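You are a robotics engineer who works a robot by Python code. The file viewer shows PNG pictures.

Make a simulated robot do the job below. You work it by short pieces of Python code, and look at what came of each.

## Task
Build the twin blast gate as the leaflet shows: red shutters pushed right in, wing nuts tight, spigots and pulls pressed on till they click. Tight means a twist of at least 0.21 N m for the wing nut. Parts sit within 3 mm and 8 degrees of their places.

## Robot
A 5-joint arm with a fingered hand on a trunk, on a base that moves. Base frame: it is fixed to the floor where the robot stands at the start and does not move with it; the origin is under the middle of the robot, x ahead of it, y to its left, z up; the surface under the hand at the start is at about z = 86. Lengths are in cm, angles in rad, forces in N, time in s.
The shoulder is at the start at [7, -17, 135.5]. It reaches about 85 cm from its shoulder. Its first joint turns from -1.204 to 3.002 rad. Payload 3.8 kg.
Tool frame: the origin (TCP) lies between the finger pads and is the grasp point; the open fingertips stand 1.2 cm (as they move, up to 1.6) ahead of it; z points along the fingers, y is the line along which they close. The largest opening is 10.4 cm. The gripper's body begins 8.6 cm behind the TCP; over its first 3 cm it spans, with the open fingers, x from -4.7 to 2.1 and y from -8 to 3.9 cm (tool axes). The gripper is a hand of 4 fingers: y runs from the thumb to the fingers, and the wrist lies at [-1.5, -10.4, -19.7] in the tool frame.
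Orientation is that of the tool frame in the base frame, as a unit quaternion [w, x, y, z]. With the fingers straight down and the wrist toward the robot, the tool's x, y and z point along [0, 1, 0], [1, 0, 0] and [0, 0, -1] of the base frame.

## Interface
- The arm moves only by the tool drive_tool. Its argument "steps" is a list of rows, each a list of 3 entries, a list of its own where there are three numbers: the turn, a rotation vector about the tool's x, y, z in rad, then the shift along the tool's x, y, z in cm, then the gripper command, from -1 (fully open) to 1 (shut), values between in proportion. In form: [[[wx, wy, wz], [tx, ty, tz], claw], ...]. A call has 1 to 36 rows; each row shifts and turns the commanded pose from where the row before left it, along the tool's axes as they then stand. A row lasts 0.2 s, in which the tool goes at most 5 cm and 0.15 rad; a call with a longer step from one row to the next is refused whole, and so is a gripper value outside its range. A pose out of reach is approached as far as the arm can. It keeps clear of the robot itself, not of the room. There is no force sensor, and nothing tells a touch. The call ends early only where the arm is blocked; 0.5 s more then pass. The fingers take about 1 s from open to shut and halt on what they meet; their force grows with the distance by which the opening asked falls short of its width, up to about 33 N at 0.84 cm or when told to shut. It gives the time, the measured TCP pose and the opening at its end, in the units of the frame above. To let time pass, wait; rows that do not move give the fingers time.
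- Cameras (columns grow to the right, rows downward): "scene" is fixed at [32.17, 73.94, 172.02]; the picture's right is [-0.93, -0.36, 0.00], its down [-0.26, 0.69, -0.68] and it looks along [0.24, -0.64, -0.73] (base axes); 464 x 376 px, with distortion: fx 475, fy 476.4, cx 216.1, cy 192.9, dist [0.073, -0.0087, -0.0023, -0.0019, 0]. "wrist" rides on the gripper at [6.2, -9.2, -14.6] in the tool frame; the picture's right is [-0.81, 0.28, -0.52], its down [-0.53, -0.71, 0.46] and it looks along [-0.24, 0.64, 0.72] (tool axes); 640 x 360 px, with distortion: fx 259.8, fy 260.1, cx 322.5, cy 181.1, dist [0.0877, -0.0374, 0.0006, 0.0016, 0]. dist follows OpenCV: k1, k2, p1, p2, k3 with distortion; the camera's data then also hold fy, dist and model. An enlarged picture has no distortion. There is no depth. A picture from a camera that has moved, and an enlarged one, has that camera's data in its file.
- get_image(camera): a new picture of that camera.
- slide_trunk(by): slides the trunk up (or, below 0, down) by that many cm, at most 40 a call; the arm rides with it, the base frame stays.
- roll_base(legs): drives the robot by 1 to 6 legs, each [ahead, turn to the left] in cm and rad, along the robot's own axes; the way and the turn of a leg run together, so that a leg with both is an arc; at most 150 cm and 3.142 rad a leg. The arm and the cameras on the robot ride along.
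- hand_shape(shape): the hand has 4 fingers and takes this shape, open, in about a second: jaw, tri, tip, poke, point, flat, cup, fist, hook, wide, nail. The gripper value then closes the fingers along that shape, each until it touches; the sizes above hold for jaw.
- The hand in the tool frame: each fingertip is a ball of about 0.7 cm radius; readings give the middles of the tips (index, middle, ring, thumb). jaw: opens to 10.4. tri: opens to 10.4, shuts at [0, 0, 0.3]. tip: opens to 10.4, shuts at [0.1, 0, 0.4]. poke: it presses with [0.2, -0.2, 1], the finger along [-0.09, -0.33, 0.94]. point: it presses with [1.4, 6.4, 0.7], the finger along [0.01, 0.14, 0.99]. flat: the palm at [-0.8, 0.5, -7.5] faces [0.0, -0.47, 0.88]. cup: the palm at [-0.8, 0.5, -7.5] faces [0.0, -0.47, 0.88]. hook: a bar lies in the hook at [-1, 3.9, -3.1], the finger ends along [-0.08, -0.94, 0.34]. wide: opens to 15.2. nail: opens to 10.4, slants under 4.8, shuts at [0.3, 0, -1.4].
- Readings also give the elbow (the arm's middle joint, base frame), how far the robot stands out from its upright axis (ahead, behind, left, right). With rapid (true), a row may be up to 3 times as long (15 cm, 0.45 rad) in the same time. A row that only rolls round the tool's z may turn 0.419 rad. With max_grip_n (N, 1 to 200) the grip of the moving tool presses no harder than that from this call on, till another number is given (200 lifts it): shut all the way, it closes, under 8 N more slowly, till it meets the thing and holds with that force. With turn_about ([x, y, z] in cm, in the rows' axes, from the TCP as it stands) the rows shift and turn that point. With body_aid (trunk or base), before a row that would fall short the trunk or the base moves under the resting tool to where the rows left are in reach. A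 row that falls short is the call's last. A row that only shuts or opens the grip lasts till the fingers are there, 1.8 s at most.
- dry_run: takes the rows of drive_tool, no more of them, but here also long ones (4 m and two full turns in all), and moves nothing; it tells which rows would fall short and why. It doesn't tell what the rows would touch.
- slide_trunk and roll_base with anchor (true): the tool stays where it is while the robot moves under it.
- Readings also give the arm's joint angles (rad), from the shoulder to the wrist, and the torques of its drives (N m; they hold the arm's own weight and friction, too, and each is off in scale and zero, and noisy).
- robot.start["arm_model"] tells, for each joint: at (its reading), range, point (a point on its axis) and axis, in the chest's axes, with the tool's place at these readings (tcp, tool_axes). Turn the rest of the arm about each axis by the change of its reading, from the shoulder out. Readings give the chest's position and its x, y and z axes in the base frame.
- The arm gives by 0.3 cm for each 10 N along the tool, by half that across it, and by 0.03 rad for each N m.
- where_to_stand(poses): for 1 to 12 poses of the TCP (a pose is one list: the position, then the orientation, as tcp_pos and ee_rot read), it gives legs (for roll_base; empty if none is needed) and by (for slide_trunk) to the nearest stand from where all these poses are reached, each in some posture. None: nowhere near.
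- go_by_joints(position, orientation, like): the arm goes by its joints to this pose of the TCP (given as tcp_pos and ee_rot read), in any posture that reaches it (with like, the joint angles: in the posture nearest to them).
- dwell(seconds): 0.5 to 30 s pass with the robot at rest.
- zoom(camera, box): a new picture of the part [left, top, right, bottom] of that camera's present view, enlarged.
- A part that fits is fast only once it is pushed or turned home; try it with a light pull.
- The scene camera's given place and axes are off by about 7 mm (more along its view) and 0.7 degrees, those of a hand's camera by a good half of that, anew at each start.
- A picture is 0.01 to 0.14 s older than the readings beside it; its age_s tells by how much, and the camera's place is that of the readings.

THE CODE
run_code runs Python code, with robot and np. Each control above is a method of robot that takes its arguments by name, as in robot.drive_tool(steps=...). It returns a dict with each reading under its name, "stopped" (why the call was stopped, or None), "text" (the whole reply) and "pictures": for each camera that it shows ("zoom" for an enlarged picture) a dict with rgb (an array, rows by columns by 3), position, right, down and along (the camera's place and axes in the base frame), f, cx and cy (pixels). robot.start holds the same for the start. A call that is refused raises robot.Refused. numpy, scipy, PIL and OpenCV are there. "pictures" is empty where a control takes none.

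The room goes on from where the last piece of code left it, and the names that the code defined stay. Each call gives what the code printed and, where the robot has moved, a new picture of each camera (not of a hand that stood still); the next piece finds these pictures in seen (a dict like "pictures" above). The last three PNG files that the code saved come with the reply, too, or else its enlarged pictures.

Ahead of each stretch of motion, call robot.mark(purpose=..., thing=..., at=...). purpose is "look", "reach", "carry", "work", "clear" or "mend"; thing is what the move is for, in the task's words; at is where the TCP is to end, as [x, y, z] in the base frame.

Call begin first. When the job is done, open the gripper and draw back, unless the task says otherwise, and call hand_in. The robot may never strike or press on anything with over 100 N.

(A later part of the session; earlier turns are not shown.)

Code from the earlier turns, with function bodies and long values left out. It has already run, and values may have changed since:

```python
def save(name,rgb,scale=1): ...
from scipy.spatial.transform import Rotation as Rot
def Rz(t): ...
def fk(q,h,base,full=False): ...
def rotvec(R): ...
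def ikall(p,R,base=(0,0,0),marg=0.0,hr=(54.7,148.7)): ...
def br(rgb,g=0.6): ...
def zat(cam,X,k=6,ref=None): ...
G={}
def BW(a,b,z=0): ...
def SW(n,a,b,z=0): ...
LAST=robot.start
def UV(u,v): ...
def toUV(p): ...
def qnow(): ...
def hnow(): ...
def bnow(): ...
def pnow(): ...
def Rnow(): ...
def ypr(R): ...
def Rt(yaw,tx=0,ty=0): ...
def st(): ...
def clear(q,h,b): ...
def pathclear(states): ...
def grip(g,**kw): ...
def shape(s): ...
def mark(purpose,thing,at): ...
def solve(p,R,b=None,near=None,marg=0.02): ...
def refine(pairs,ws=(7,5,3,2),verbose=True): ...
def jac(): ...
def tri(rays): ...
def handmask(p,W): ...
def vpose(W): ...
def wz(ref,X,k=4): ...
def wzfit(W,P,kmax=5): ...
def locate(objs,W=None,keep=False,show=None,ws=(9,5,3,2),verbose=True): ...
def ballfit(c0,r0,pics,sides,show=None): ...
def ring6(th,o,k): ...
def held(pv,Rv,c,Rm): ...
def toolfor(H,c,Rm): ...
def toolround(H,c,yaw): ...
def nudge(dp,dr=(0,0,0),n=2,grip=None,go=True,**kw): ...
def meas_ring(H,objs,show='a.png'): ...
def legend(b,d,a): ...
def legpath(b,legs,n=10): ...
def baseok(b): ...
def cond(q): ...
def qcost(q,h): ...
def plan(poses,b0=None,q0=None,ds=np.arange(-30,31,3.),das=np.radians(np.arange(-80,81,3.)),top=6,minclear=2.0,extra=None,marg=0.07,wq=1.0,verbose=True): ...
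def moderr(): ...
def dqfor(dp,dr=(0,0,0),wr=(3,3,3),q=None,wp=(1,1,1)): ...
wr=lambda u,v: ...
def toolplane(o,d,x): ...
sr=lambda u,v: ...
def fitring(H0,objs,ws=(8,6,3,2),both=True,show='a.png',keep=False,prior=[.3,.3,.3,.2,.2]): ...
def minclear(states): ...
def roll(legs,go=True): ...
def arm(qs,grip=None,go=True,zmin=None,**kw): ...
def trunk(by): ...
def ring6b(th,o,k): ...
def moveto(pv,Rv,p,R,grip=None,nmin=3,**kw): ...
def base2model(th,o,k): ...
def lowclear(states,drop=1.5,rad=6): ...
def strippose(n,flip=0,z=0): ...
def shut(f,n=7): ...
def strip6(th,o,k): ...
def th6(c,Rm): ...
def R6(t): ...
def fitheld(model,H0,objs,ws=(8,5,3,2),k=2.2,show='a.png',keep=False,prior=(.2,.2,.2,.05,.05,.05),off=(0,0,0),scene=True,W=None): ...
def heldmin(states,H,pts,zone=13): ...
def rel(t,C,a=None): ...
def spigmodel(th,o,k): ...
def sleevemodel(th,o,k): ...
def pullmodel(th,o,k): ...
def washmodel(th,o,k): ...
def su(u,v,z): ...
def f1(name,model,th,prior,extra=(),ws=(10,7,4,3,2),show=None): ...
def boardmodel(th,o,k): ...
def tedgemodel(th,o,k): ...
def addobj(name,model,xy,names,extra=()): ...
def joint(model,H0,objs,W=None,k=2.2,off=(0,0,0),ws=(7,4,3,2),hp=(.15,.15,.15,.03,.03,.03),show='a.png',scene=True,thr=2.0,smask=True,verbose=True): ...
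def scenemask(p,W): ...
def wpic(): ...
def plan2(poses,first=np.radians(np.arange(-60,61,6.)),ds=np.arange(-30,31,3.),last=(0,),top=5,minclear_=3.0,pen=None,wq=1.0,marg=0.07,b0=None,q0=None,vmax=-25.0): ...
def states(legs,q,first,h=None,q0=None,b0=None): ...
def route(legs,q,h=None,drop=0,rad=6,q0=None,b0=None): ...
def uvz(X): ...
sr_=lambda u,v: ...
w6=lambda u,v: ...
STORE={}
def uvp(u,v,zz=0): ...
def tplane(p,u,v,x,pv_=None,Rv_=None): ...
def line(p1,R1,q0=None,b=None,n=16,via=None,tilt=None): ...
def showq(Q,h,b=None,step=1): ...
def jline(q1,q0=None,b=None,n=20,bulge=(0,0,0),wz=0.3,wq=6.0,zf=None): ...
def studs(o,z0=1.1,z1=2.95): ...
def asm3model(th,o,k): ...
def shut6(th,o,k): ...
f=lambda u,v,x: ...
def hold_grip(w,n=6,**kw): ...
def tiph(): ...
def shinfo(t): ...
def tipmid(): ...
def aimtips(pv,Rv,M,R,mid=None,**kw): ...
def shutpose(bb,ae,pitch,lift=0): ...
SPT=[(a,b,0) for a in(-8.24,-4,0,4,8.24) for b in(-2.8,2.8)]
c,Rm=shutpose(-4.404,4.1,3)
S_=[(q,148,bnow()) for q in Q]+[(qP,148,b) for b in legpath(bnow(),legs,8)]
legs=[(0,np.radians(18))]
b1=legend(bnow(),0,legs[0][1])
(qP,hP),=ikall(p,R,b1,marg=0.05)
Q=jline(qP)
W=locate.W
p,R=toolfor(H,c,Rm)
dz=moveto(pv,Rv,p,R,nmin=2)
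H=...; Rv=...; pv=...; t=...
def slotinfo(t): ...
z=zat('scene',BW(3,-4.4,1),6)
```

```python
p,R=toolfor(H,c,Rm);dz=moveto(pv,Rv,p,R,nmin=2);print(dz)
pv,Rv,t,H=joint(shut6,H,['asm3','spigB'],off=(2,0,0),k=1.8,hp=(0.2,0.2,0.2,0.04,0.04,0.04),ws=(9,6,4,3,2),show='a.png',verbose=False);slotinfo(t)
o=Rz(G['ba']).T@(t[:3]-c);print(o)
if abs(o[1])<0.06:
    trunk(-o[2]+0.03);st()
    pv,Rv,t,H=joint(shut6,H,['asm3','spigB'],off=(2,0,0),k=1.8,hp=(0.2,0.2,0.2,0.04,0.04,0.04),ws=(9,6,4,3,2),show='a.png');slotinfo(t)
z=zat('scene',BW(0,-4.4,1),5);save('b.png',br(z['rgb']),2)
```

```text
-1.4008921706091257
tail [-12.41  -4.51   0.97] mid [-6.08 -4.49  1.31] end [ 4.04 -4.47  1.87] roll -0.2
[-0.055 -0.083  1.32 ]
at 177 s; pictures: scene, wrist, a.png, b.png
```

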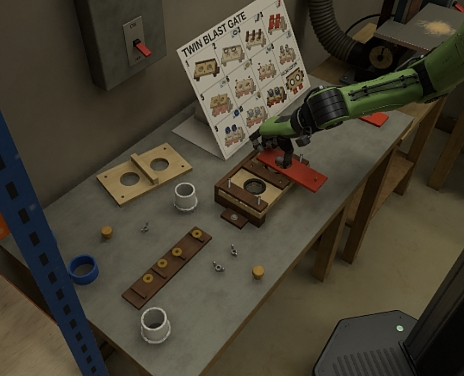

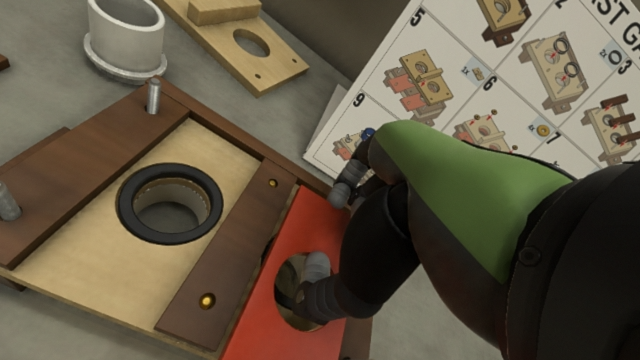

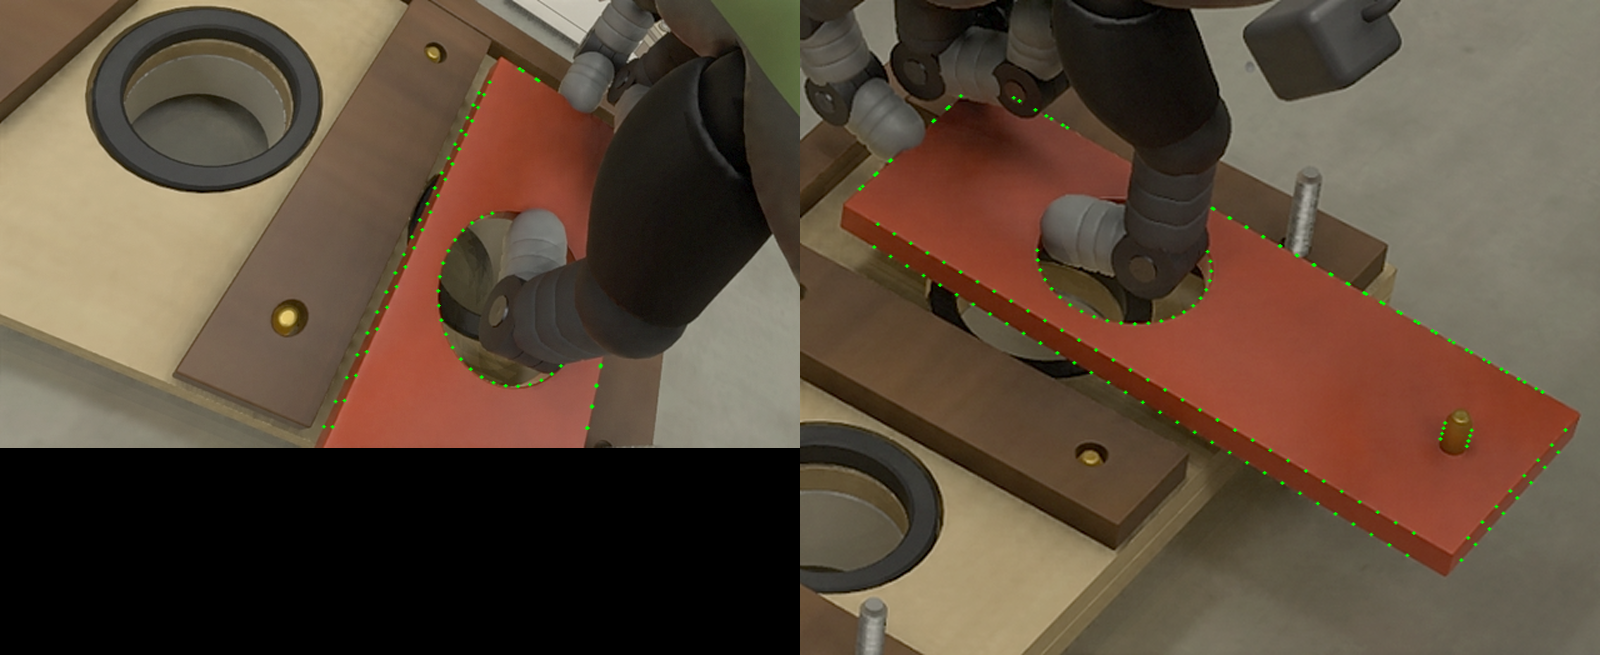

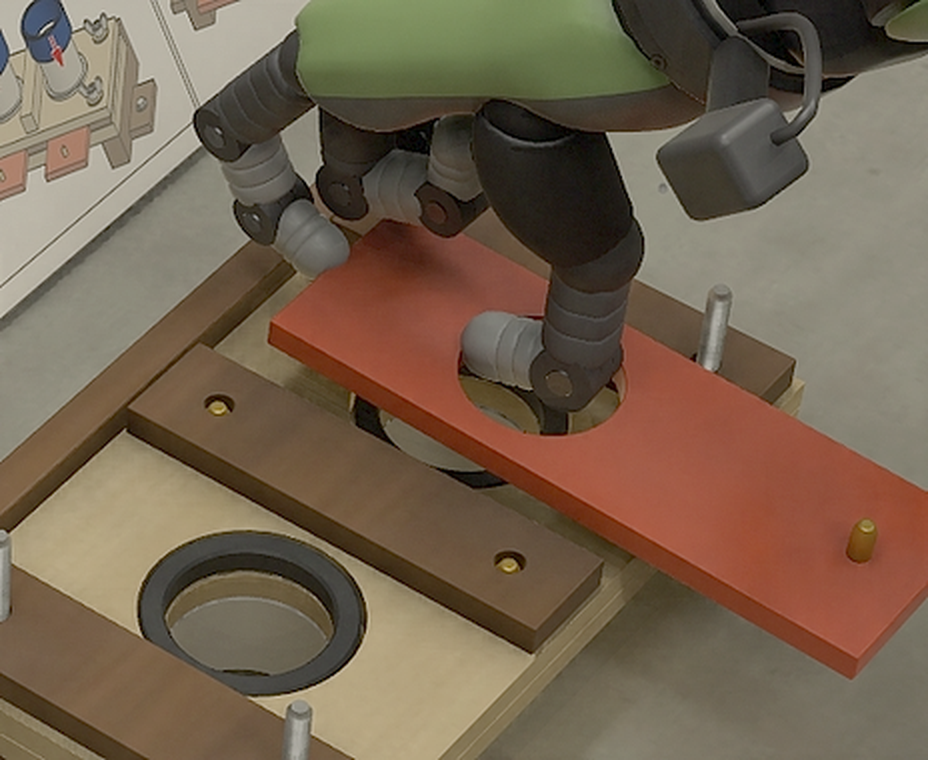

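```python
q,ep,er=dqfor(Rz(G['ba'])@[0.0,0.06,0],wr=(30,30,30),wp=(1,1,0.003));arm(q,nmin=1)
pv,Rv,t,H=joint(shut6,H,['asm3','spigB'],off=(2,0,0),k=1.8,hp=(0.2,0.2,0.2,0.04,0.04,0.04),ws=(9,6,4,3,2),show='a.png',verbose=False);slotinfo(t)
o=Rz(G['ba']).T@(t[:3]-c);print(o)
if abs(o[1])<0.07:
    trunk(-o[2]+0.02);st()
    pv,Rv,t,H=joint(shut6,H,['asm3','spigB'],off=(2,0,0),k=1.8,hp=(0.2,0.2,0.2,0.04,0.04,0.04),ws=(9,6,4,3,2),show='a.png');slotinfo(t)
z=zat('scene',BW(0,-4.4,1),5);save('b.png',br(z['rgb']),2)
```

```text
tail [-12.41  -4.5    0.98] mid [-6.08 -4.48  1.33] end [ 4.05 -4.46  1.87] roll -0.2
[-0.05  -0.076  1.33 ]
at 177 s; pictures: scene, wrist, a.png, b.png
```

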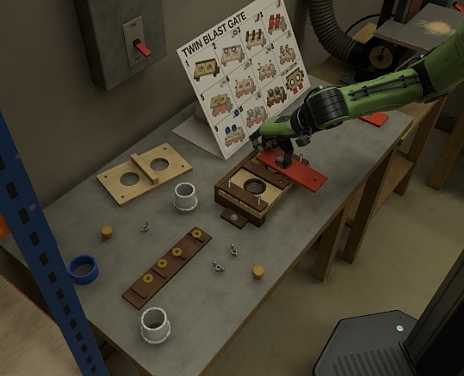

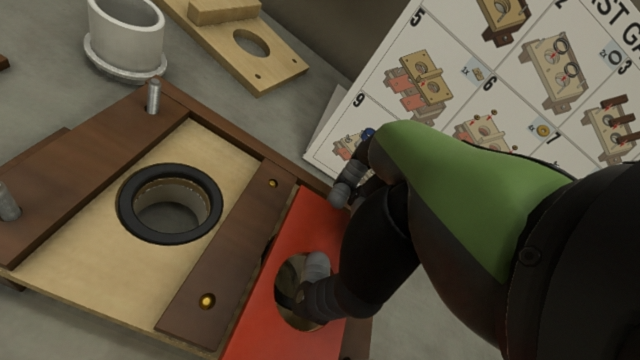

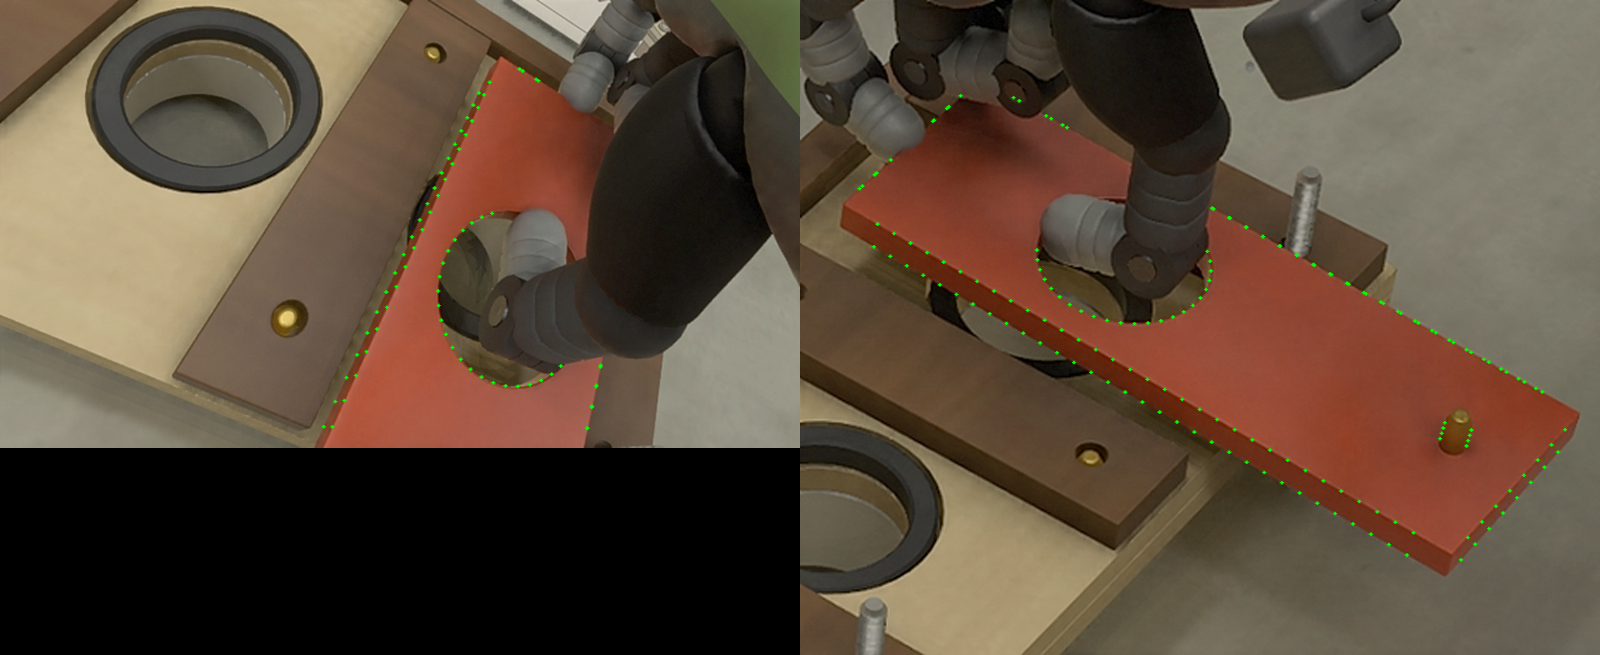

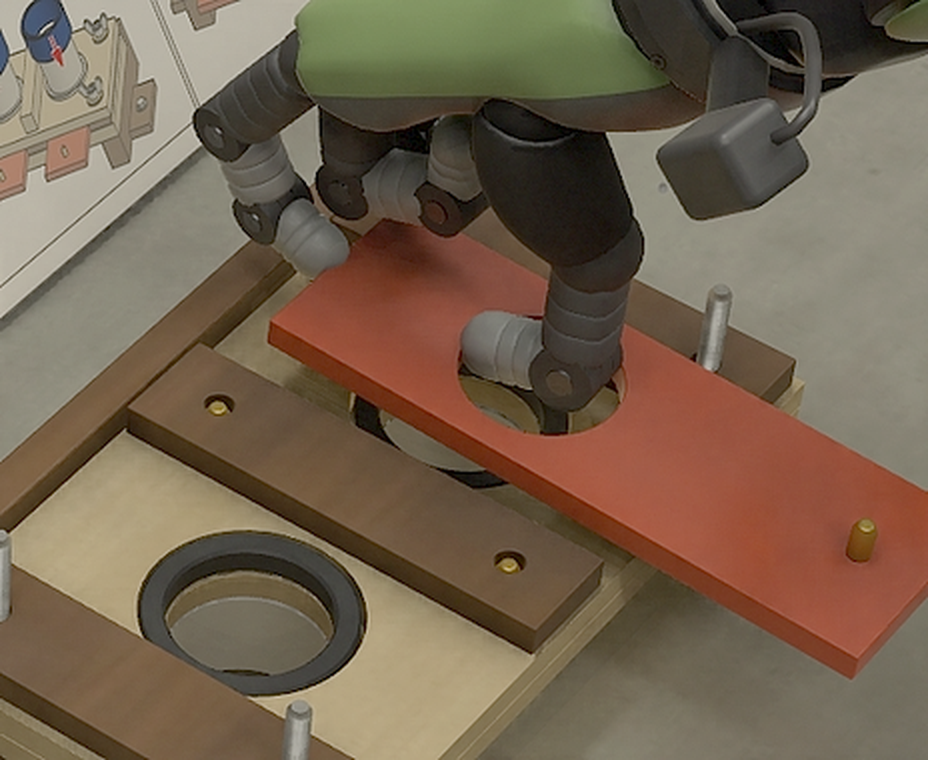

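```python
trunk(-1.3);st()
pv,Rv,t,H=joint(shut6,H,['asm3','spigB'],off=(2,0,0),k=1.8,hp=(0.2,0.2,0.2,0.04,0.04,0.04),ws=(9,6,4,3,2),show='a.png');slotinfo(t)
z=zat('scene',BW(0,-4.4,1),5);save('b.png',br(z['rgb']),2)
```

```text
t 177.9 tcp [ 49.9  -10.68  90.92] ypr [-17.519  -2.305   1.011] w 3.5 q [-0.318  0.663  2.171 -1.471  1.201] h 134.15 base [-1.3    1.15  31.535] moderr [0.162 0.023 0.057] [ 0.002 -0.001  0.002] tq [3.51 7.93 4.31 0.4  0.25]
hand [ 49.928 -10.751  90.918] [-17.428  -2.308   1.146] adj [ 1.457 -1.908  2.355  0.096 -0.19  -0.051] | hold [ 0.116 -6.315 -0.376] moved [-0.008  0.006  0.017] [-0.006  0.052 -0.022]
  fit [('asm3', 118, 0.22), ('spigB', 75, 0.31)] [(71, 0.28), (145, 0.21)]
tail [-12.4   -4.43  -0.25] mid [-6.07 -4.41  0.09] end [ 4.05 -4.39  0.63] roll -0.1
at 178 s; pictures: scene, wrist, a.png, b.png
```

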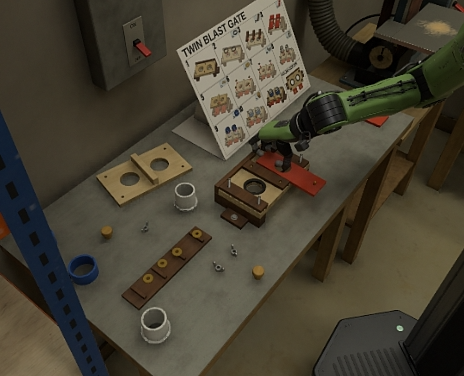

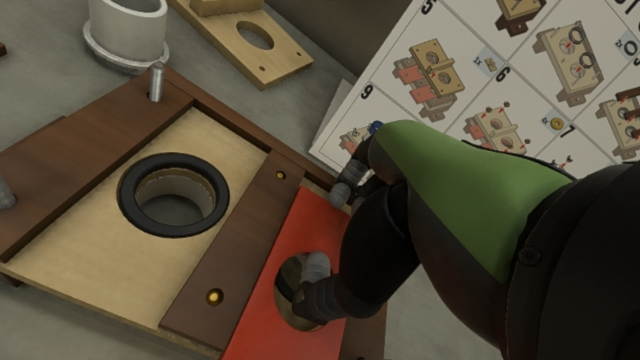

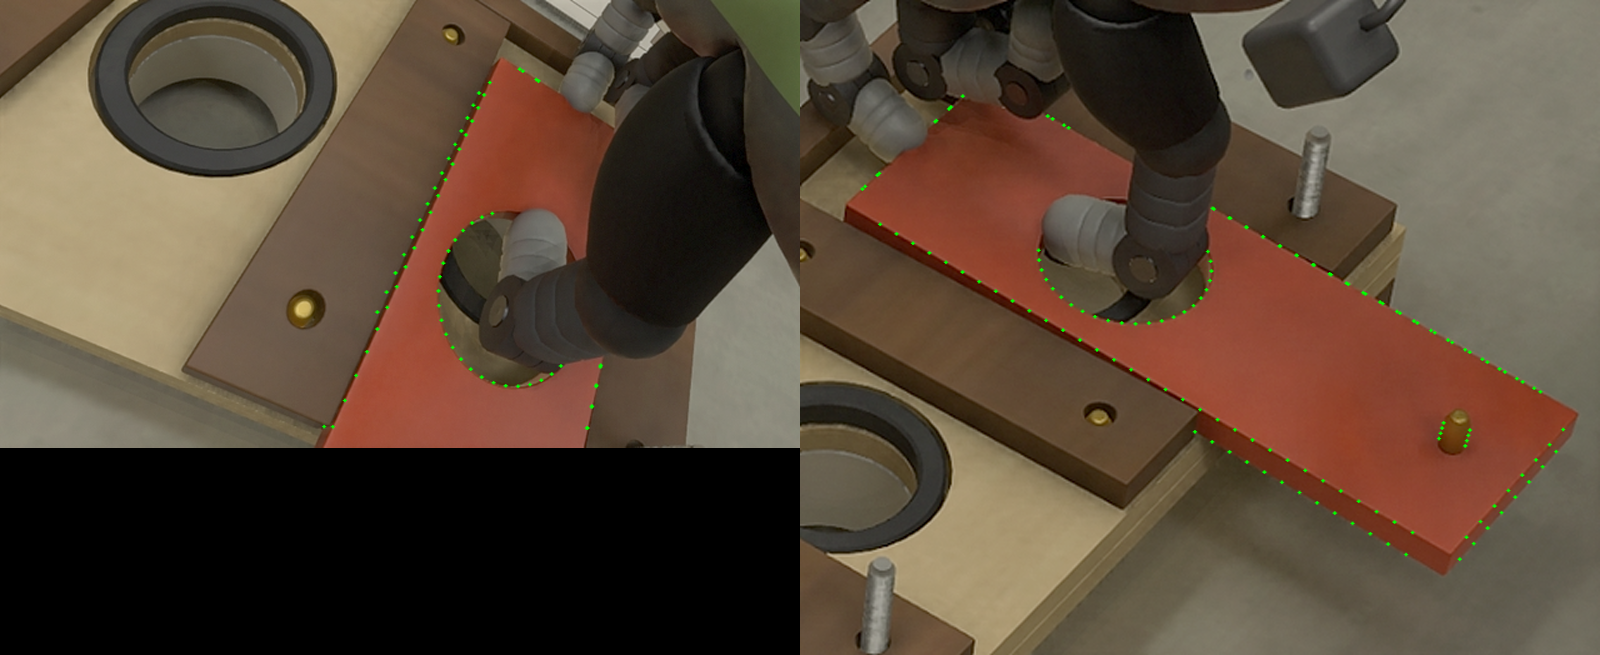

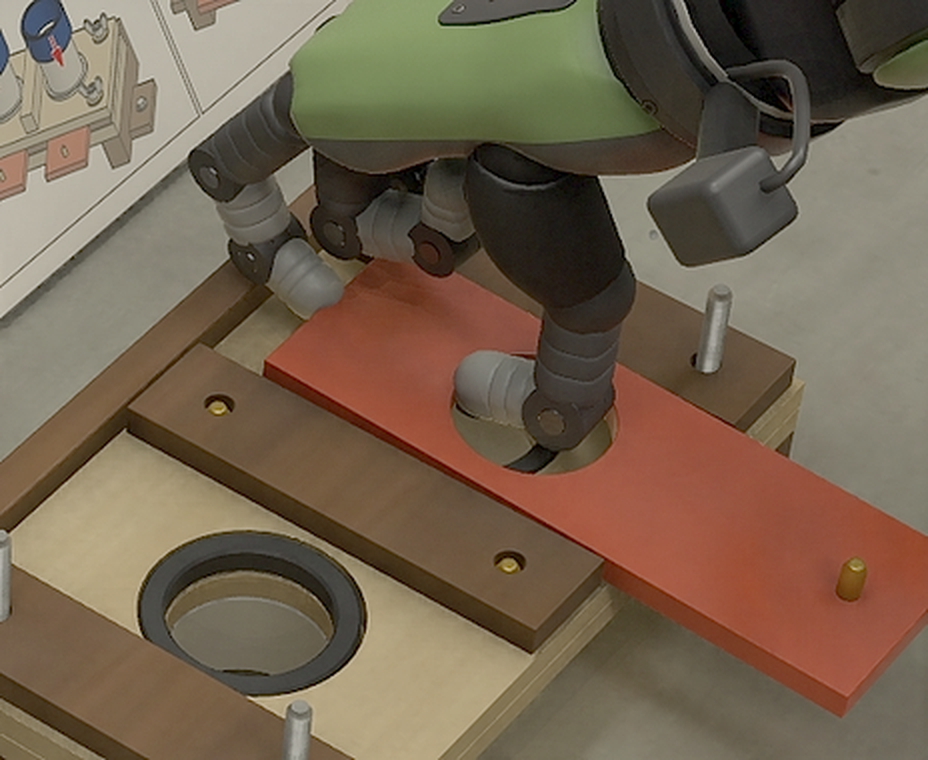

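```python
def qpt(pt,X,R,wr=(3,3,3),q=None,h=None,b=None,wp=(1,1,1),axes=None):
    """joints that put the tool point pt at X (model frame), orientation R as near as possible; wr in world axes (or given axes)"""
    q=qnow() if q is None else np.array(q);h=hnow() if h is None else h;b=bnow() if b is None else b
    A=np.eye(3) if axes is None else axes;Wm=np.zeros((6,6));Wm[:3,:3]=np.diag(wp);Wm[3:,3:]=np.diag(wr)@A.T
    for _ in range(15):
        p,Rq,pts,axs=fk(q,h,b,True);P=p+Rq@pt;J=np.vstack([np.cross(axs,P-pts).T,axs.T]);e=np.r_[X-P,rotvec(R@Rq.T)]
        dq=np.linalg.lstsq(Wm@J,Wm@e,rcond=None)[0];q=q+dq*min(1,0.3/(np.abs(dq).max()+1e-9))
    p,Rq=fk(q,h,b);return q,X-(p+Rq@pt),ypr(Rq)
def pushplan(pv,Rv,t,tilt=-13):
    p0,R0=fk(qnow(),hnow(),bnow());off=pv-p0;A=Rz(G['ba']);TH=np.array([0.2,-2.82,-1.45])
    cur=A.T@(pv+Rv@TH-BW(0,0,0));bb=(A.T@(t[:3]-BW(0,0,0)))[1];print('thumb now',cur.round(2))
    Q=[];q=qnow()
    for aa,zz,tx in((cur[0]+0.15,1.25,-7),(cur[0]+0.4,1.08,tilt),(0.6,1.08,tilt),(1.1,1.08,tilt),(1.62,1.08,tilt)):
        q,e,y=qpt(TH,BW(aa,bb,zz)-off,Rt(np.degrees(G['ba']),tx,ypr(R0)[2]),wr=(1,3,0.5),q=q,axes=A);Q.append(q)
        p,R=fk(q,hnow(),bnow());print(e.round(2),y.round(1),q.round(2),'index tip',(A.T@(p+off+R@[0.14,2.85,-1.42]-BW(0,0,0))).round(2))
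    return np.array(Q)
Qp=pushplan(pv,Rv,t)
```

```text
thumb now [-0.73 -4.31  1.41]
[-0.  0. -0.] [-7.6 -6.2  2.1] [-0.41  0.74  2.18 -1.26  1.17] index tip [ 4.98 -3.45  1.83]
[ 0.67 -0.48 -0.12] [  8.6 -10.9   2.6] [-0.53  0.85  2.17 -0.95  1.12] index tip [ 3.9  -1.72  2.24]
[ 0.32 -0.21 -0.04] [ 3.3 -8.6 -2.5] [-0.42  0.76  2.16 -1.15  1.01] index tip [ 5.49 -2.33  1.94]
[ 0.13 -0.09 -0.02] [  5.8 -11.1   0.6] [-0.47  0.83  2.13 -1.    1.1 ] index tip [ 6.07 -2.17  2.17]
[ 0.02 -0.02 -0.01] [  3.3 -10.3  -1.1] [-0.43  0.8   2.12 -1.08  1.06] index tip [ 6.82 -2.42  2.07]
at 178 s; pictures: none, as the robot has not moved
```

```python
from scipy.optimize import least_squares
def qpt(pt,X,R,wr=(3,3,3),q=None,h=None,b=None,wp=(1,1,1),axes=None,wq=0.01):
    q0=qnow() if q is None else np.array(q);h=hnow() if h is None else h;b=bnow() if b is None else b;A=np.eye(3) if axes is None else axes
    def res(q):
        p,Rq=fk(q,h,b);return np.r_[np.array(wp)*(X-p-Rq@pt),np.array(wr)*(A.T@rotvec(R@Rq.T)),wq*(q-q0)]
    q=least_squares(res,q0,method='lm').x;p,Rq=fk(q,h,b);return q,X-(p+Rq@pt),ypr(Rq)
def pushplan(pv,Rv,t,tilt=-9.5,zt_=1.25):
    p0,R0=fk(qnow(),hnow(),bnow());off=pv-p0;A=Rz(G['ba']);TH=np.array([0.2,-2.82,-1.45])
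    cur=A.T@(pv+Rv@TH-BW(0,0,0));bb=(A.T@(t[:3]-BW(0,0,0)))[1];print('thumb now',cur.round(2))
    Q=[];q=qnow();y0=ypr(R0)
    for aa,zz,tx in((cur[0]+0.15,(cur[2]+zt_)/2,(y0[1]+tilt)/2),(cur[0]+0.45,zt_,tilt),(0.5,zt_,tilt),(1.1,zt_,tilt),(1.6,zt_,tilt)):
        q,e,y=qpt(TH,BW(aa,bb,zz)-off,Rt(np.degrees(G['ba']),tx,y0[2]),wr=(2,10,0.5),q=q,axes=A,wp=(10,10,10));Q.append(q)
        p,R=fk(q,hnow(),bnow());F=lambda v:(A.T@(p+off+R@v-BW(0,0,0))).round(2)
        print(e.round(2),y.round(1),q.round(2),'index',F([0.14,2.85,-1.42]),'ringPIP',F([-3.3,3.2,-3.2]),'thumbIP',F([0.1,-4.7,-2.4]))
    return np.array(Q)
Qp=pushplan(pv,Rv,t)
```

```text
thumb now [-0.73 -4.31  1.41]
[-0.  0. -0.] [-7.9 -5.9  1.4] [-0.4   0.73  2.18 -1.29  1.16] index [ 4.99 -3.48  1.88] ringPIP [ 5.77 -6.88  3.6 ] thumbIP [-2.49 -4.88  2.08]
[-0.  0. -0.] [ 2.5 -9.4  1.2] [-0.47  0.8   2.17 -1.08  1.12] index [ 4.99 -2.5   2.14] ringPIP [ 6.27 -5.73  3.89] thumbIP [-2.12 -5.23  1.88]
[-0.  0. -0.] [ 0.5 -9.4  1.3] [-0.45  0.8   2.15 -1.1   1.13] index [ 5.83 -2.69  2.15] ringPIP [ 6.99 -5.97  3.88] thumbIP [-1.37 -5.16  1.88]
[-0.  0. -0.] [-1.1 -9.4  1.3] [-0.43  0.8   2.14 -1.12  1.14] index [ 6.47 -2.84  2.15] ringPIP [ 7.55 -6.15  3.88] thumbIP [-0.79 -5.11  1.88]
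[-0.  0. -0.] [-2.4 -9.4  1.3] [-0.42  0.79  2.13 -1.13  1.15] index [ 7.01 -2.96  2.15] ringPIP [ 8.01 -6.29  3.88] thumbIP [-0.3  -5.07  1.88]
at 178 s; pictures: none, as the robot has not moved
```

```python
hold_grip(4.15,3);st();print(LAST['fingertips'])
pv,Rv,t,H_=joint(shut6,held(pv,Rv,*shutpose(-4.404,4.05,0)),['asm3','spigB'],off=(2,0,0),k=1.8,hp=(0.2,0.2,0.2,0.04,0.04,0.04),ws=(9,6,4,3,2),show='a.png',verbose=False);slotinfo(t)
Qp=pushplan(pv,Rv,t);Qp=np.vstack([Qp,Qp[-1]+(Qp[-1]-Qp[-2])*0.25])
```

```text
t 179.4 tcp [ 49.78 -10.73  90.89] ypr [-17.519  -2.305   1.011] w 4.2 q [-0.318  0.661  2.168 -1.466  1.201] h 134.15 base [-1.3    1.14  31.535] moderr [ 0.02  -0.071  0.122] [-0.001 -0.001  0.001] tq [3.27 7.55 4.4  0.28 0.25]
[[0.15, 2.76, -1.42], [-0.83, -0.4, -4.76], [-2.51, -0.71, -5.53], [0.2, -2.85, -1.57]]
tail [-12.4   -4.56   0.01] mid [-6.06 -4.52  0.  ] end [ 4.08 -4.45  0.  ] roll -0.0
thumb now [-0.72 -4.32  1.32]
[-0.  0. -0.] [-8.1 -5.8  1.5] [-0.4   0.73  2.18 -1.28  1.16] index [ 5.   -3.59  1.83] ringPIP [ 5.77 -7.    3.54] thumbIP [-2.49 -4.97  2.03]
[-0.  0. -0.] [ 2.4 -9.4  1.3] [-0.47  0.81  2.17 -1.08  1.12] index [ 5.   -2.61  2.14] ringPIP [ 6.27 -5.85  3.88] thumbIP [-2.11 -5.32  1.88]
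[-0.  0. -0.] [ 0.3 -9.4  1.4] [-0.45  0.8   2.15 -1.1   1.14] index [ 5.83 -2.8   2.15] ringPIP [ 6.99 -6.09  3.87] thumbIP [-1.37 -5.26  1.88]
[-0.  0. -0.] [-1.2 -9.4  1.4] [-0.43  0.8   2.14 -1.12  1.15] index [ 6.48 -2.95  2.15] ringPIP [ 7.55 -6.27  3.87] thumbIP [-0.79 -5.21  1.88]
[-0.  0. -0.] [-2.5 -9.4  1.5] [-0.42  0.79  2.13 -1.13  1.15] index [ 7.01 -3.07  2.15] ringPIP [ 8.01 -6.41  3.87] thumbIP [-0.3  -5.16  1.88]
at 179 s; pictures: scene, wrist, a.png
```

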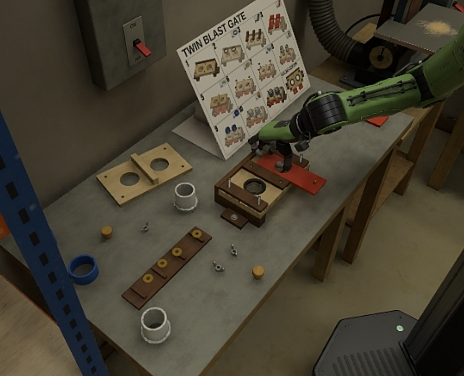

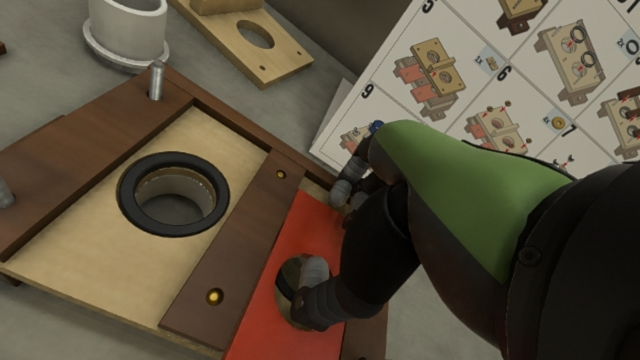

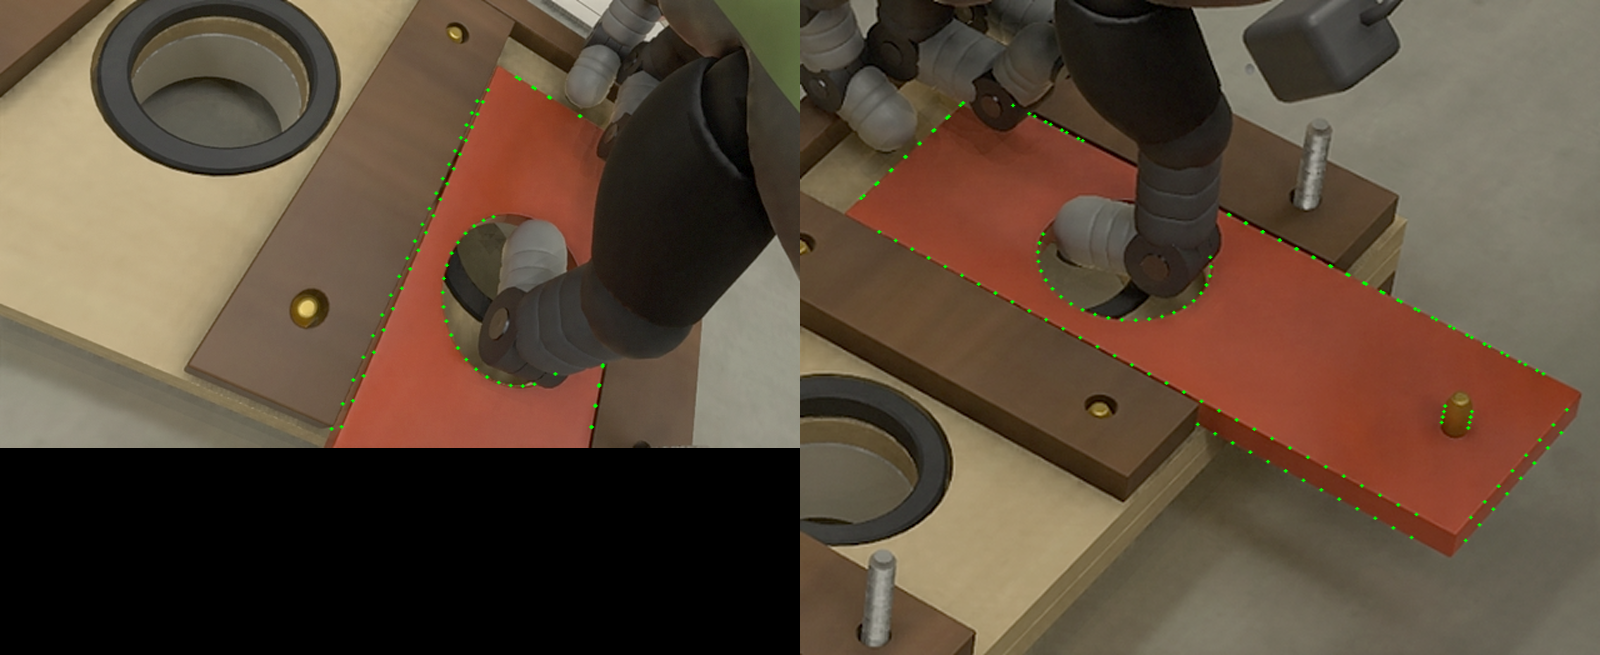

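```python
mark('work','red shutter',fk(Qp[-1],hnow(),bnow())[0])
arm(Qp,vmax=0.7,wmax=0.09);st()
pv,Rv,t,H_=joint(shut6,held(pnow(),Rnow(),*shutpose(-4.45,5.9,0)),['asm3','spigB'],off=(2,0,0),k=1.8,hp=(0.3,0.3,0.2,0.04,0.04,0.04),ws=(14,9,6,4,3,2),show='a.png');slotinfo(t)
z=zat('scene',BW(2,-4.4,1),6);save('b.png',br(z['rgb']),2)
```

```text
t 181.6 tcp [ 52.3  -10.8   91.11] ypr [-2.967 -9.456  1.462] w 4.22 q [-0.414  0.792  2.128 -1.141  1.154] h 134.09 base [-1.23   1.18  31.527] moderr [-0.009  0.011  0.048] [ 0.001 -0.002 -0.002] tq [ 3.7  10.13  4.19  0.54  0.34]
hand [ 52.299 -10.943  91.168] [-2.752 -9.33   1.461] adj [ 1.637  0.044  2.496  0.085 -0.028 -0.041] | hold [ 1.119 -6.532 -0.691] moved [0.002 0.128 0.125] [-0.219 -0.104  0.114]
  fit [('asm3', 116, 0.29), ('spigB', 106, 0.4)] [(86, 0.55), (153, 0.15)]
tail [-10.39  -4.58  -0.05] mid [-4.05 -4.57 -0.03] end [ 6.09 -4.56 -0.01] roll -0.1
at 182 s; pictures: scene, wrist, a.png, b.png
```

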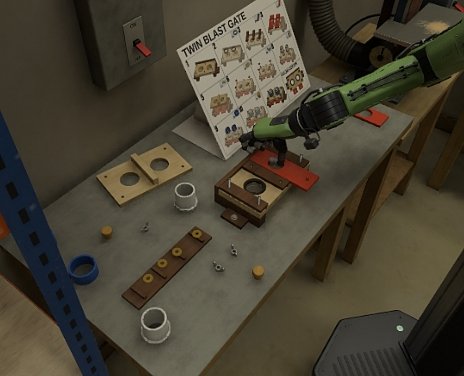

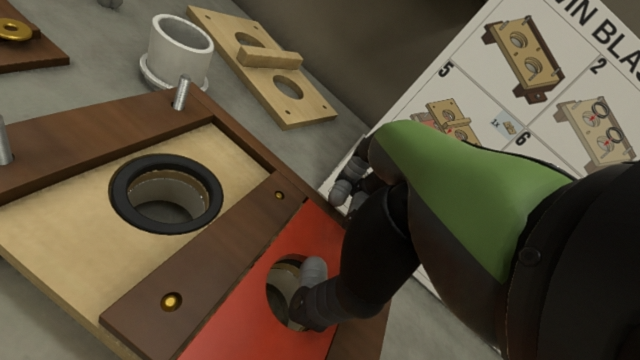

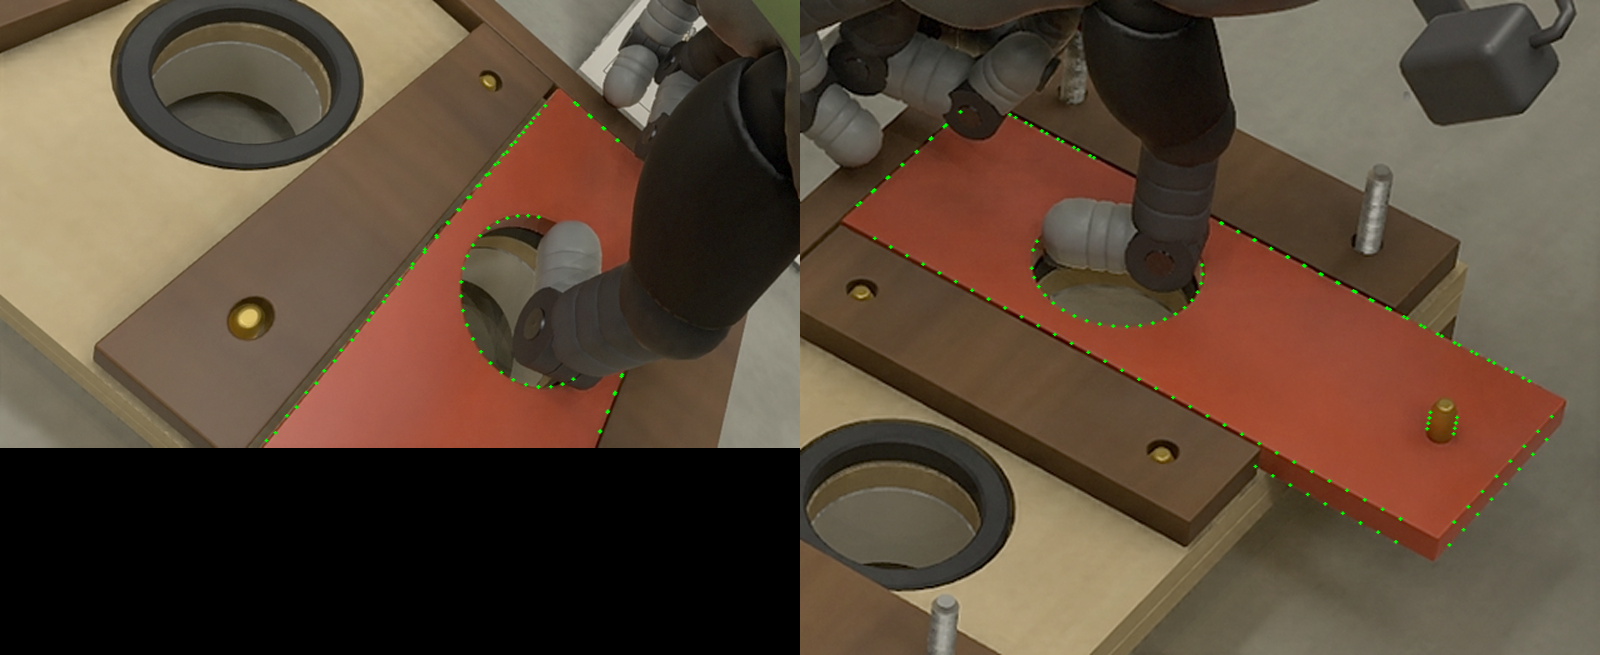

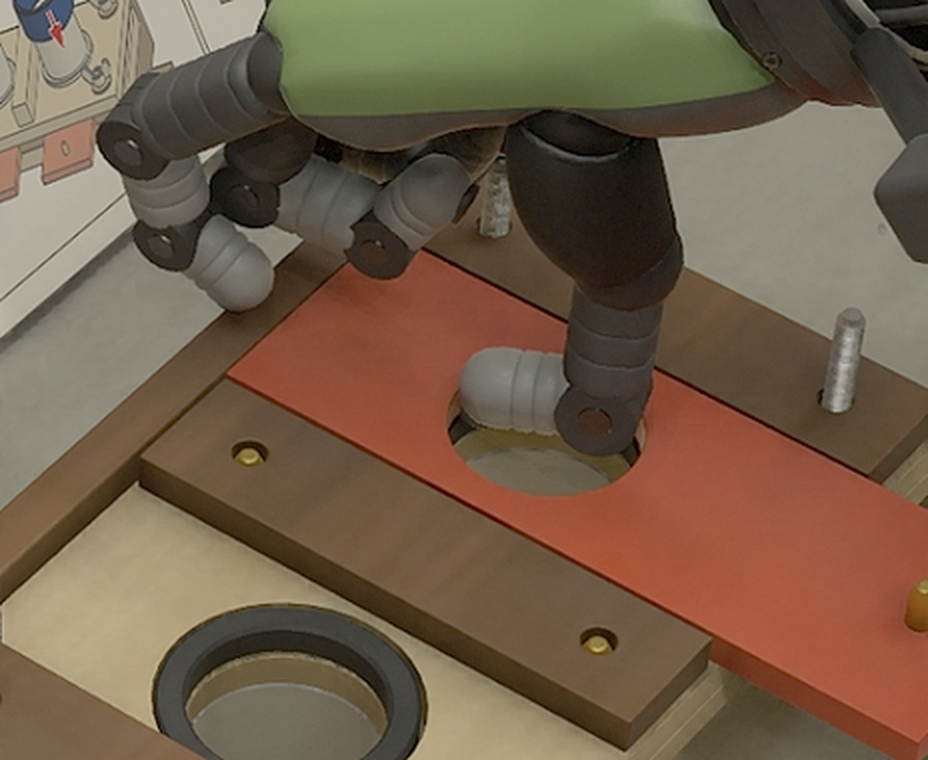

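```python
tSR=t.copy()
pe=SW('shutB',6.25,0,0);pe[2]=G['zt']-0.55;ye=np.degrees(G['shutBa']);Re=Rt(ye)
print(robot.start['arm_model'] if False else '', [j['range'] for j in robot.start['arm_model']['joints']] if 'joints' in robot.start['arm_model'] else robot.start['arm_model'].keys())
out=[]
for u in np.arange(-8,30,3.):
    for v in np.arange(-55,-25,3.):
        for hd in np.arange(-80,41,5.):
            b=np.r_[UV(u,v)[:2],np.radians(hd)]
            for q,h in ikall(pe,Re,b,marg=0.05,hr=(100,146)): out.append((qcost(q,h),u,v,hd,q,h,b))
out.sort(key=lambda x:x[0]);print(len(out))
for o in out[:25]: print('c %.1f uv %.0f %.0f hd %.0f'%o[:4],o[4].round(2),'h %.0f'%o[5],np.round(cond(o[4]),1),minclear([(o[4],o[5],o[6])]))
print(toUV(bnow()),np.degrees(bnow()[2]))
```

```text
dict_keys(['at', 'range', 'point', 'axis', 'slides', 'tcp', 'tool_axes'])
47
c 2.5 uv 22 -28 hd -25 [ 0.79  0.48  0.31 -1.72  2.57] h 138 [1.6 5.3] (np.float64(8.371578323484957), 'sandtab')
c 2.6 uv 10 -37 hd -20 [ 0.86  0.34  0.26 -1.77  2.77] h 137 [1.7 5.6] (np.float64(8.371444337308548), 'sandtab')
c 2.7 uv 19 -34 hd -20 [ 0.89  0.5   0.25 -1.77  2.61] h 134 [1.7 6.1] (np.float64(8.371541205969248), 'sandtab')
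c 3.0 uv 25 -31 hd -20 [ 0.89  0.61  0.24 -1.77  2.5 ] h 132 [1.8 6.6] (np.float64(8.371663627784274), 'sandtab')
c 3.3 uv 19 -28 hd -25 [ 0.76  0.43  0.27 -1.66  2.62] h 141 [1.4 4.7] (np.float64(8.371364989105532), 'sandtab')
c 3.5 uv 25 -28 hd -25 [ 0.8   0.54  0.38 -1.8   2.51] h 134 [2.  6.6] (np.float64(8.372141940205482), 'sandtab')
c 3.6 uv 16 -34 hd -20 [ 0.88  0.44  0.17 -1.69  2.67] h 137 [1.4 5.2] (np.float64(8.371179239286619), 'sandtab')
c 3.7 uv 16 -31 hd -25 [ 0.74  0.37  0.43 -1.8   2.68] h 139 [1.9 5.7] (np.float64(8.371896918505655), 'sandtab')
c 3.8 uv 7 -37 hd -20 [ 0.85  0.29  0.23 -1.73  2.83] h 139 [1.5 5.1] (np.float64(8.371362570640047), 'sandtab')
c 3.9 uv 13 -37 hd -20 [ 0.87  0.39  0.31 -1.83  2.72] h 135 [2.  6.4] (np.float64(8.371638424256982), 'sandtab')
c 4.1 uv 16 -28 hd -25 [ 0.74  0.37  0.25 -1.62  2.68] h 143 [1.2 4.4] (np.float64(8.371255205644582), 'sandtab')
c 4.3 uv 28 -28 hd -20 [ 0.9   0.67  0.16 -1.7   2.44] h 132 [1.5 6. ] (np.float64(8.371996562998175), 'sandtab')
c 4.4 uv 13 -31 hd -25 [ 0.71  0.32  0.44 -1.78  2.73] h 141 [1.7 5.4] (np.float64(8.371821540051238), 'sandtab')
c 4.4 uv 22 -31 hd -20 [ 0.89  0.55  0.14 -1.67  2.56] h 135 [1.4 5.3] (np.float64(8.371647308523897), 'sandtab')
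c 4.9 uv 25 -34 hd -15 [ 0.96  0.7   0.19 -1.8   2.48] h 128 [1.8 7.4] (np.float64(8.371923533428172), 'sandtab')
c 4.9 uv 13 -28 hd -25 [ 0.7   0.32  0.26 -1.6   2.73] h 145 [1.2 4.4] (np.float64(8.371225026298356), 'sandtab')
c 5.1 uv 7 -43 hd -15 [ 1.    0.37  0.2  -1.86  2.81] h 131 [2. 7.] (np.float64(8.371439038303613), 'sandtab')
c 5.1 uv 13 -40 hd -15 [ 0.99  0.48  0.16 -1.8   2.71] h 132 [1.7 6.3] (np.float64(8.371259865467039), 'sandtab')
c 5.2 uv 10 -31 hd -25 [ 0.66  0.27  0.49 -1.78  2.78] h 143 [1.7 5.5] (np.float64(8.371822743814214), 'sandtab')
c 5.3 uv 19 -37 hd -15 [ 0.97  0.58  0.15 -1.78  2.6 ] h 131 [1.6 6.4] (np.float64(8.371614089107652), 'sandtab')
c 5.3 uv 19 -31 hd -25 [ 0.77  0.43  0.46 -1.86  2.62] h 136 [2.2 6.6] (np.float64(8.372145472273825), 'sandtab')
c 5.8 uv 4 -37 hd -20 [ 0.84  0.24  0.22 -1.7   2.88] h 141 [1.4 4.9] (np.float64(8.371181300443853), 'sandtab')
c 5.8 uv 13 -34 hd -20 [ 0.87  0.39  0.12 -1.64  2.72] h 140 [1.2 4.7] (np.float64(8.370912100693506), 'sandtab')
c 6.1 uv 4 -43 hd -15 [ 1.02  0.32  0.12 -1.79  2.86] h 133 [1.7 6. ] (np.float64(8.370969076912726), 'sandtab')
c 6.3 uv 28 -31 hd -15 [ 0.96  0.76  0.12 -1.74  2.42] h 128 [1.7 6.7] (np.float64(8.37196119247146), 'sandtab')
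[  2.532 -33.239] 31.52680084659297
at 182 s; pictures: none, as the robot has not moved
```

```python
print(np.round(robot.start['arm_model']['range'],2))
hc=SW('shutB',2.255,0,0)
for dy in(0,6,12):
    yy=ye+dy;d=np.r_[np.cos(np.radians(yy)),np.sin(np.radians(yy)),0];L=5.985/np.cos(np.radians(dy));p_=hc+d*(2.0+L)/2;p_[2]=G['zt']-0.55
    print('dy',dy)
    for u in(2.5,8):
        for hd in(-24,-20,-16,-12):
            s=''
            for v in np.arange(-46,-27,1.5):
                b=np.r_[UV(u,v)[:2],np.radians(hd)];o=ikall(p_,Rt(yy),b,marg=0.05,hr=(100,146))
                if o: s+='v%.1f %s h%.0f | '%(v,str(o[0][0].round(2)).replace(' ',',').replace(',,',','),o[0][1])
            if s: print(' u',u,'hd',hd,s)
```

```text
[[-1.15  2.97]
 [-0.4   2.57]
 [ 0.    0.  ]
 [ 0.03  2.51]
 [ 0.    0.  ]
 [-2.01  2.01]
 [-3.    3.  ]]
dy 0
 u 2.5 hd -24 v-32.5 [,0.55,0.17,0.77,-1.96,2.9,] h142 | v-31.0 [,0.55,0.17,0.66,-1.84,2.9,] h145 | 
 u 2.5 hd -20 v-40.0 [,0.83,0.22,0.44,-1.91,2.9,] h136 | v-38.5 [,0.83,0.21,0.33,-1.79,2.9,] h139 | v-37.0 [,0.82,0.21,0.23,-1.7,,2.9,] h142 | v-35.5 [,0.83,0.21,0.14,-1.61,2.9,] h143 | 
 u 2.5 hd -16 v-44.5 [,1.,,0.28,0.29,-1.93,2.89] h131 | v-43.0 [,1.,,0.28,0.16,-1.81,2.89] h134 | 
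 u 2.5 hd -12 v-46.0 [,1.1,,0.35,0.09,-1.84,2.88] h129 | 
 u 8 hd -24 v-34.0 [,0.68,0.26,0.59,-1.9,,2.81] h139 | v-32.5 [,0.68,0.25,0.48,-1.79,2.81] h142 | v-31.0 [,0.68,0.25,0.38,-1.7,,2.81] h145 | 
 u 8 hd -20 v-38.5 [,0.86,0.31,0.35,-1.84,2.81] h136 | v-37.0 [,0.86,0.3,,0.24,-1.74,2.81] h139 | v-35.5 [,0.86,0.3,,0.15,-1.65,2.81] h141 | 
 u 8 hd -16 v-43.0 [,0.98,0.38,0.32,-1.94,2.79] h130 | v-41.5 [,0.98,0.37,0.19,-1.82,2.8,] h133 | v-40.0 [,0.98,0.37,0.09,-1.72,2.8,] h136 | 
 u 8 hd -12 v-44.5 [,1.06,0.45,0.16,-1.87,2.78] h129 | 
dy 6
 u 2.5 hd -20 v-34.0 [,0.55,0.22,0.74,-1.92,2.82] h142 | v-32.5 [,0.54,0.22,0.64,-1.82,2.83] h145 | 
 u 2.5 hd -16 v-40.0 [,0.77,0.27,0.43,-1.84,2.81] h139 | v-38.5 [,0.77,0.27,0.33,-1.74,2.82] h141 | v-37.0 [,0.77,0.27,0.24,-1.65,2.82] h143 | v-35.5 [,0.77,0.26,0.16,-1.57,2.82] h145 | 
 u 2.5 hd -12 v-44.5 [,0.92,0.34,0.3,-1.87,2.8,] h133 | v-43.0 [,0.92,0.34,0.19,-1.76,2.8,] h136 | v-41.5 [,0.92,0.33,0.1,-1.67,2.81] h138 | 
 u 8 hd -24 v-29.5 [,0.47,0.27,0.86,-1.95,2.73] h142 | v-28.0 [,0.46,0.27,0.77,-1.85,2.73] h145 | 
 u 8 hd -20 v-35.5 [,0.66,0.31,0.6,-1.89,2.73] h139 | v-34.0 [,0.66,0.3,,0.49,-1.78,2.74] h142 | v-32.5 [,0.65,0.3,,0.4,-1.69,2.74] h145 | 
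 u 8 hd -16 v-40.0 [,0.81,0.37,0.41,-1.87,2.72] h136 | v-38.5 [,0.81,0.36,0.31,-1.76,2.73] h139 | v-37.0 [,0.81,0.36,0.21,-1.66,2.73] h141 | v-35.5 [,0.81,0.36,0.13,-1.58,2.73] h143 | 
 u 8 hd -12 v-43.0 [,0.92,0.43,0.28,-1.85,2.71] h133 | v-41.5 [,0.92,0.43,0.17,-1.74,2.71] h135 | 
dy 12
 u 2.5 hd -16 v-35.5 [,0.55,0.27,0.69,-1.86,2.75] h143 | v-34.0 [,0.54,0.27,0.61,-1.77,2.75] h145 | 
 u 2.5 hd -12 v-41.5 [,0.74,0.33,0.47,-1.85,2.73] h138 | v-40.0 [,0.74,0.33,0.37,-1.75,2.74] h141 | v-38.5 [,0.73,0.32,0.29,-1.66,2.74] h143 | v-37.0 [,0.73,0.32,0.21,-1.57,2.75] h145 | 
 u 8 hd -20 v-31.0 [,0.47,0.32,0.77,-1.86,2.66] h143 | v-29.5 [,0.46,0.31,0.69,-1.76,2.67] h146 | 
 u 8 hd -16 v-37.0 [,0.65,0.36,0.57,-1.84,2.65] h140 | v-35.5 [,0.64,0.36,0.47,-1.74,2.66] h142 | v-34.0 [,0.64,0.35,0.39,-1.65,2.67] h145 | 
 u 8 hd -12 v-41.5 [,0.79,0.43,0.43,-1.85,2.63] h135 | v-40.0 [,0.78,0.42,0.33,-1.74,2.64] h138 | v-38.5 [,0.78,0.41,0.24,-1.65,2.65] h141 | v-37.0 [,0.78,0.41,0.15,-1.56,2.65] h143 |
at 182 s; pictures: none, as the robot has not moved
```

```python
for hd in np.arange(-24,-20.4,0.5):
    b=bnow().copy();b[2]=np.radians(hd);print(hd,[(q.round(2),round(h,1),np.round(cond(q),1)) for q,h in ikall(pe,Re,b,marg=0.03,hr=(100,149))])
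b1=bnow().copy();b1[2]=np.radians(-23.0);legs=[(0,b1[2]-bnow()[2])];(qE,hE),=ikall(pe,Re,b1,marg=0.03)
for hh in(140,148):route(legs,qE,h=hh)
Q=jline(qE,b=b1);showq(Q,148,b1,2)
print([toUV(fk(qnow(),148,b)[0]).round(0).tolist() for b in legpath(bnow(),legs,8)])
```

```text
-24.0 []
-23.5 [(array([ 0.59,  0.18,  0.68, -1.91,  2.9 ]), np.float64(142.0), array([2.1, 8.2]))]
-23.0 [(array([ 0.63,  0.18,  0.55, -1.82,  2.9 ]), np.float64(143.6), array([1.8, 6.9]))]
-22.5 [(array([ 0.66,  0.18,  0.44, -1.75,  2.9 ]), np.float64(144.6), array([1.5, 6. ]))]
-22.0 [(array([ 0.7 ,  0.19,  0.34, -1.68,  2.9 ]), np.float64(145.2), array([1.4, 5.3]))]
-21.5 [(array([ 0.73,  0.19,  0.25, -1.63,  2.9 ]), np.float64(145.6), array([1.2, 4.7]))]
-21.0 [(array([ 0.77,  0.2 ,  0.17, -1.58,  2.9 ]), np.float64(145.8), array([1.1, 4.4]))]
-20.5 [(array([ 0.8 ,  0.21,  0.09, -1.53,  2.9 ]), np.float64(145.8), array([1. , 4.1]))]
roll first: -3.3 sandtab (-5.5, 'table') | arm first: -1.5 leaflet (-13.8, 'asm') | z end 81.8
roll first: -3.3 sandtab (2.5, 'table') | arm first: 2.6 leaflet (-5.8, 'asm') | z end 89.8
[-38.6   2.9] z 18.0 [-65.  -7.   6.] [-0.38  0.74  2.1  -1.17  1.24] 6.8 sandtab
[-37.9   3.5] z 15.6 [-80.  -1.  13.] [-0.31  0.63  2.02 -1.25  1.41] 4.8 sandtab
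[-37.2   4.1] z 12.9 [-95.   6.  16.] [-0.23  0.53  1.92 -1.35  1.58] 4.2 sandtab
[-36.4   4.6] z 10.2 [-111.   13.   15.] [-0.13  0.44  1.8  -1.46  1.75] 5.1 sandtab
[-35.7   5.1] z 7.7 [-128.   17.    9.] [-0.01  0.37  1.64 -1.59  1.91] 6.4 sandtab
[-34.9   5.6] z 5.6 [-145.   18.    2.] [ 0.13  0.31  1.44 -1.71  2.08] 8.0 sandtab
[-34.    6.1] z 4.4 [-161.   14.   -4.] [ 0.27  0.27  1.21 -1.8   2.26] 9.6 sandtab
[-33.2   6.5] z 3.8 [-174.    9.   -6.] [ 0.39  0.24  0.99 -1.84  2.45] 9.4 sandbelt
[-32.3   6.9] z 3.6 [175.   4.  -5.] [ 0.5   0.21  0.8  -1.85  2.63] 9.0 sandbelt
[-31.5   7.4] z 3.8 [166.   1.  -2.] [ 0.59  0.19  0.63 -1.83  2.81] 9.1 sandbelt
[[8.0, 21.0], [0.0, 22.0], [-7.0, 21.0], [-14.0, 19.0], [-21.0, 16.0], [-28.0, 12.0], [-34.0, 8.0], [-39.0, 3.0]]
at 182 s; pictures: none, as the robot has not moved
```

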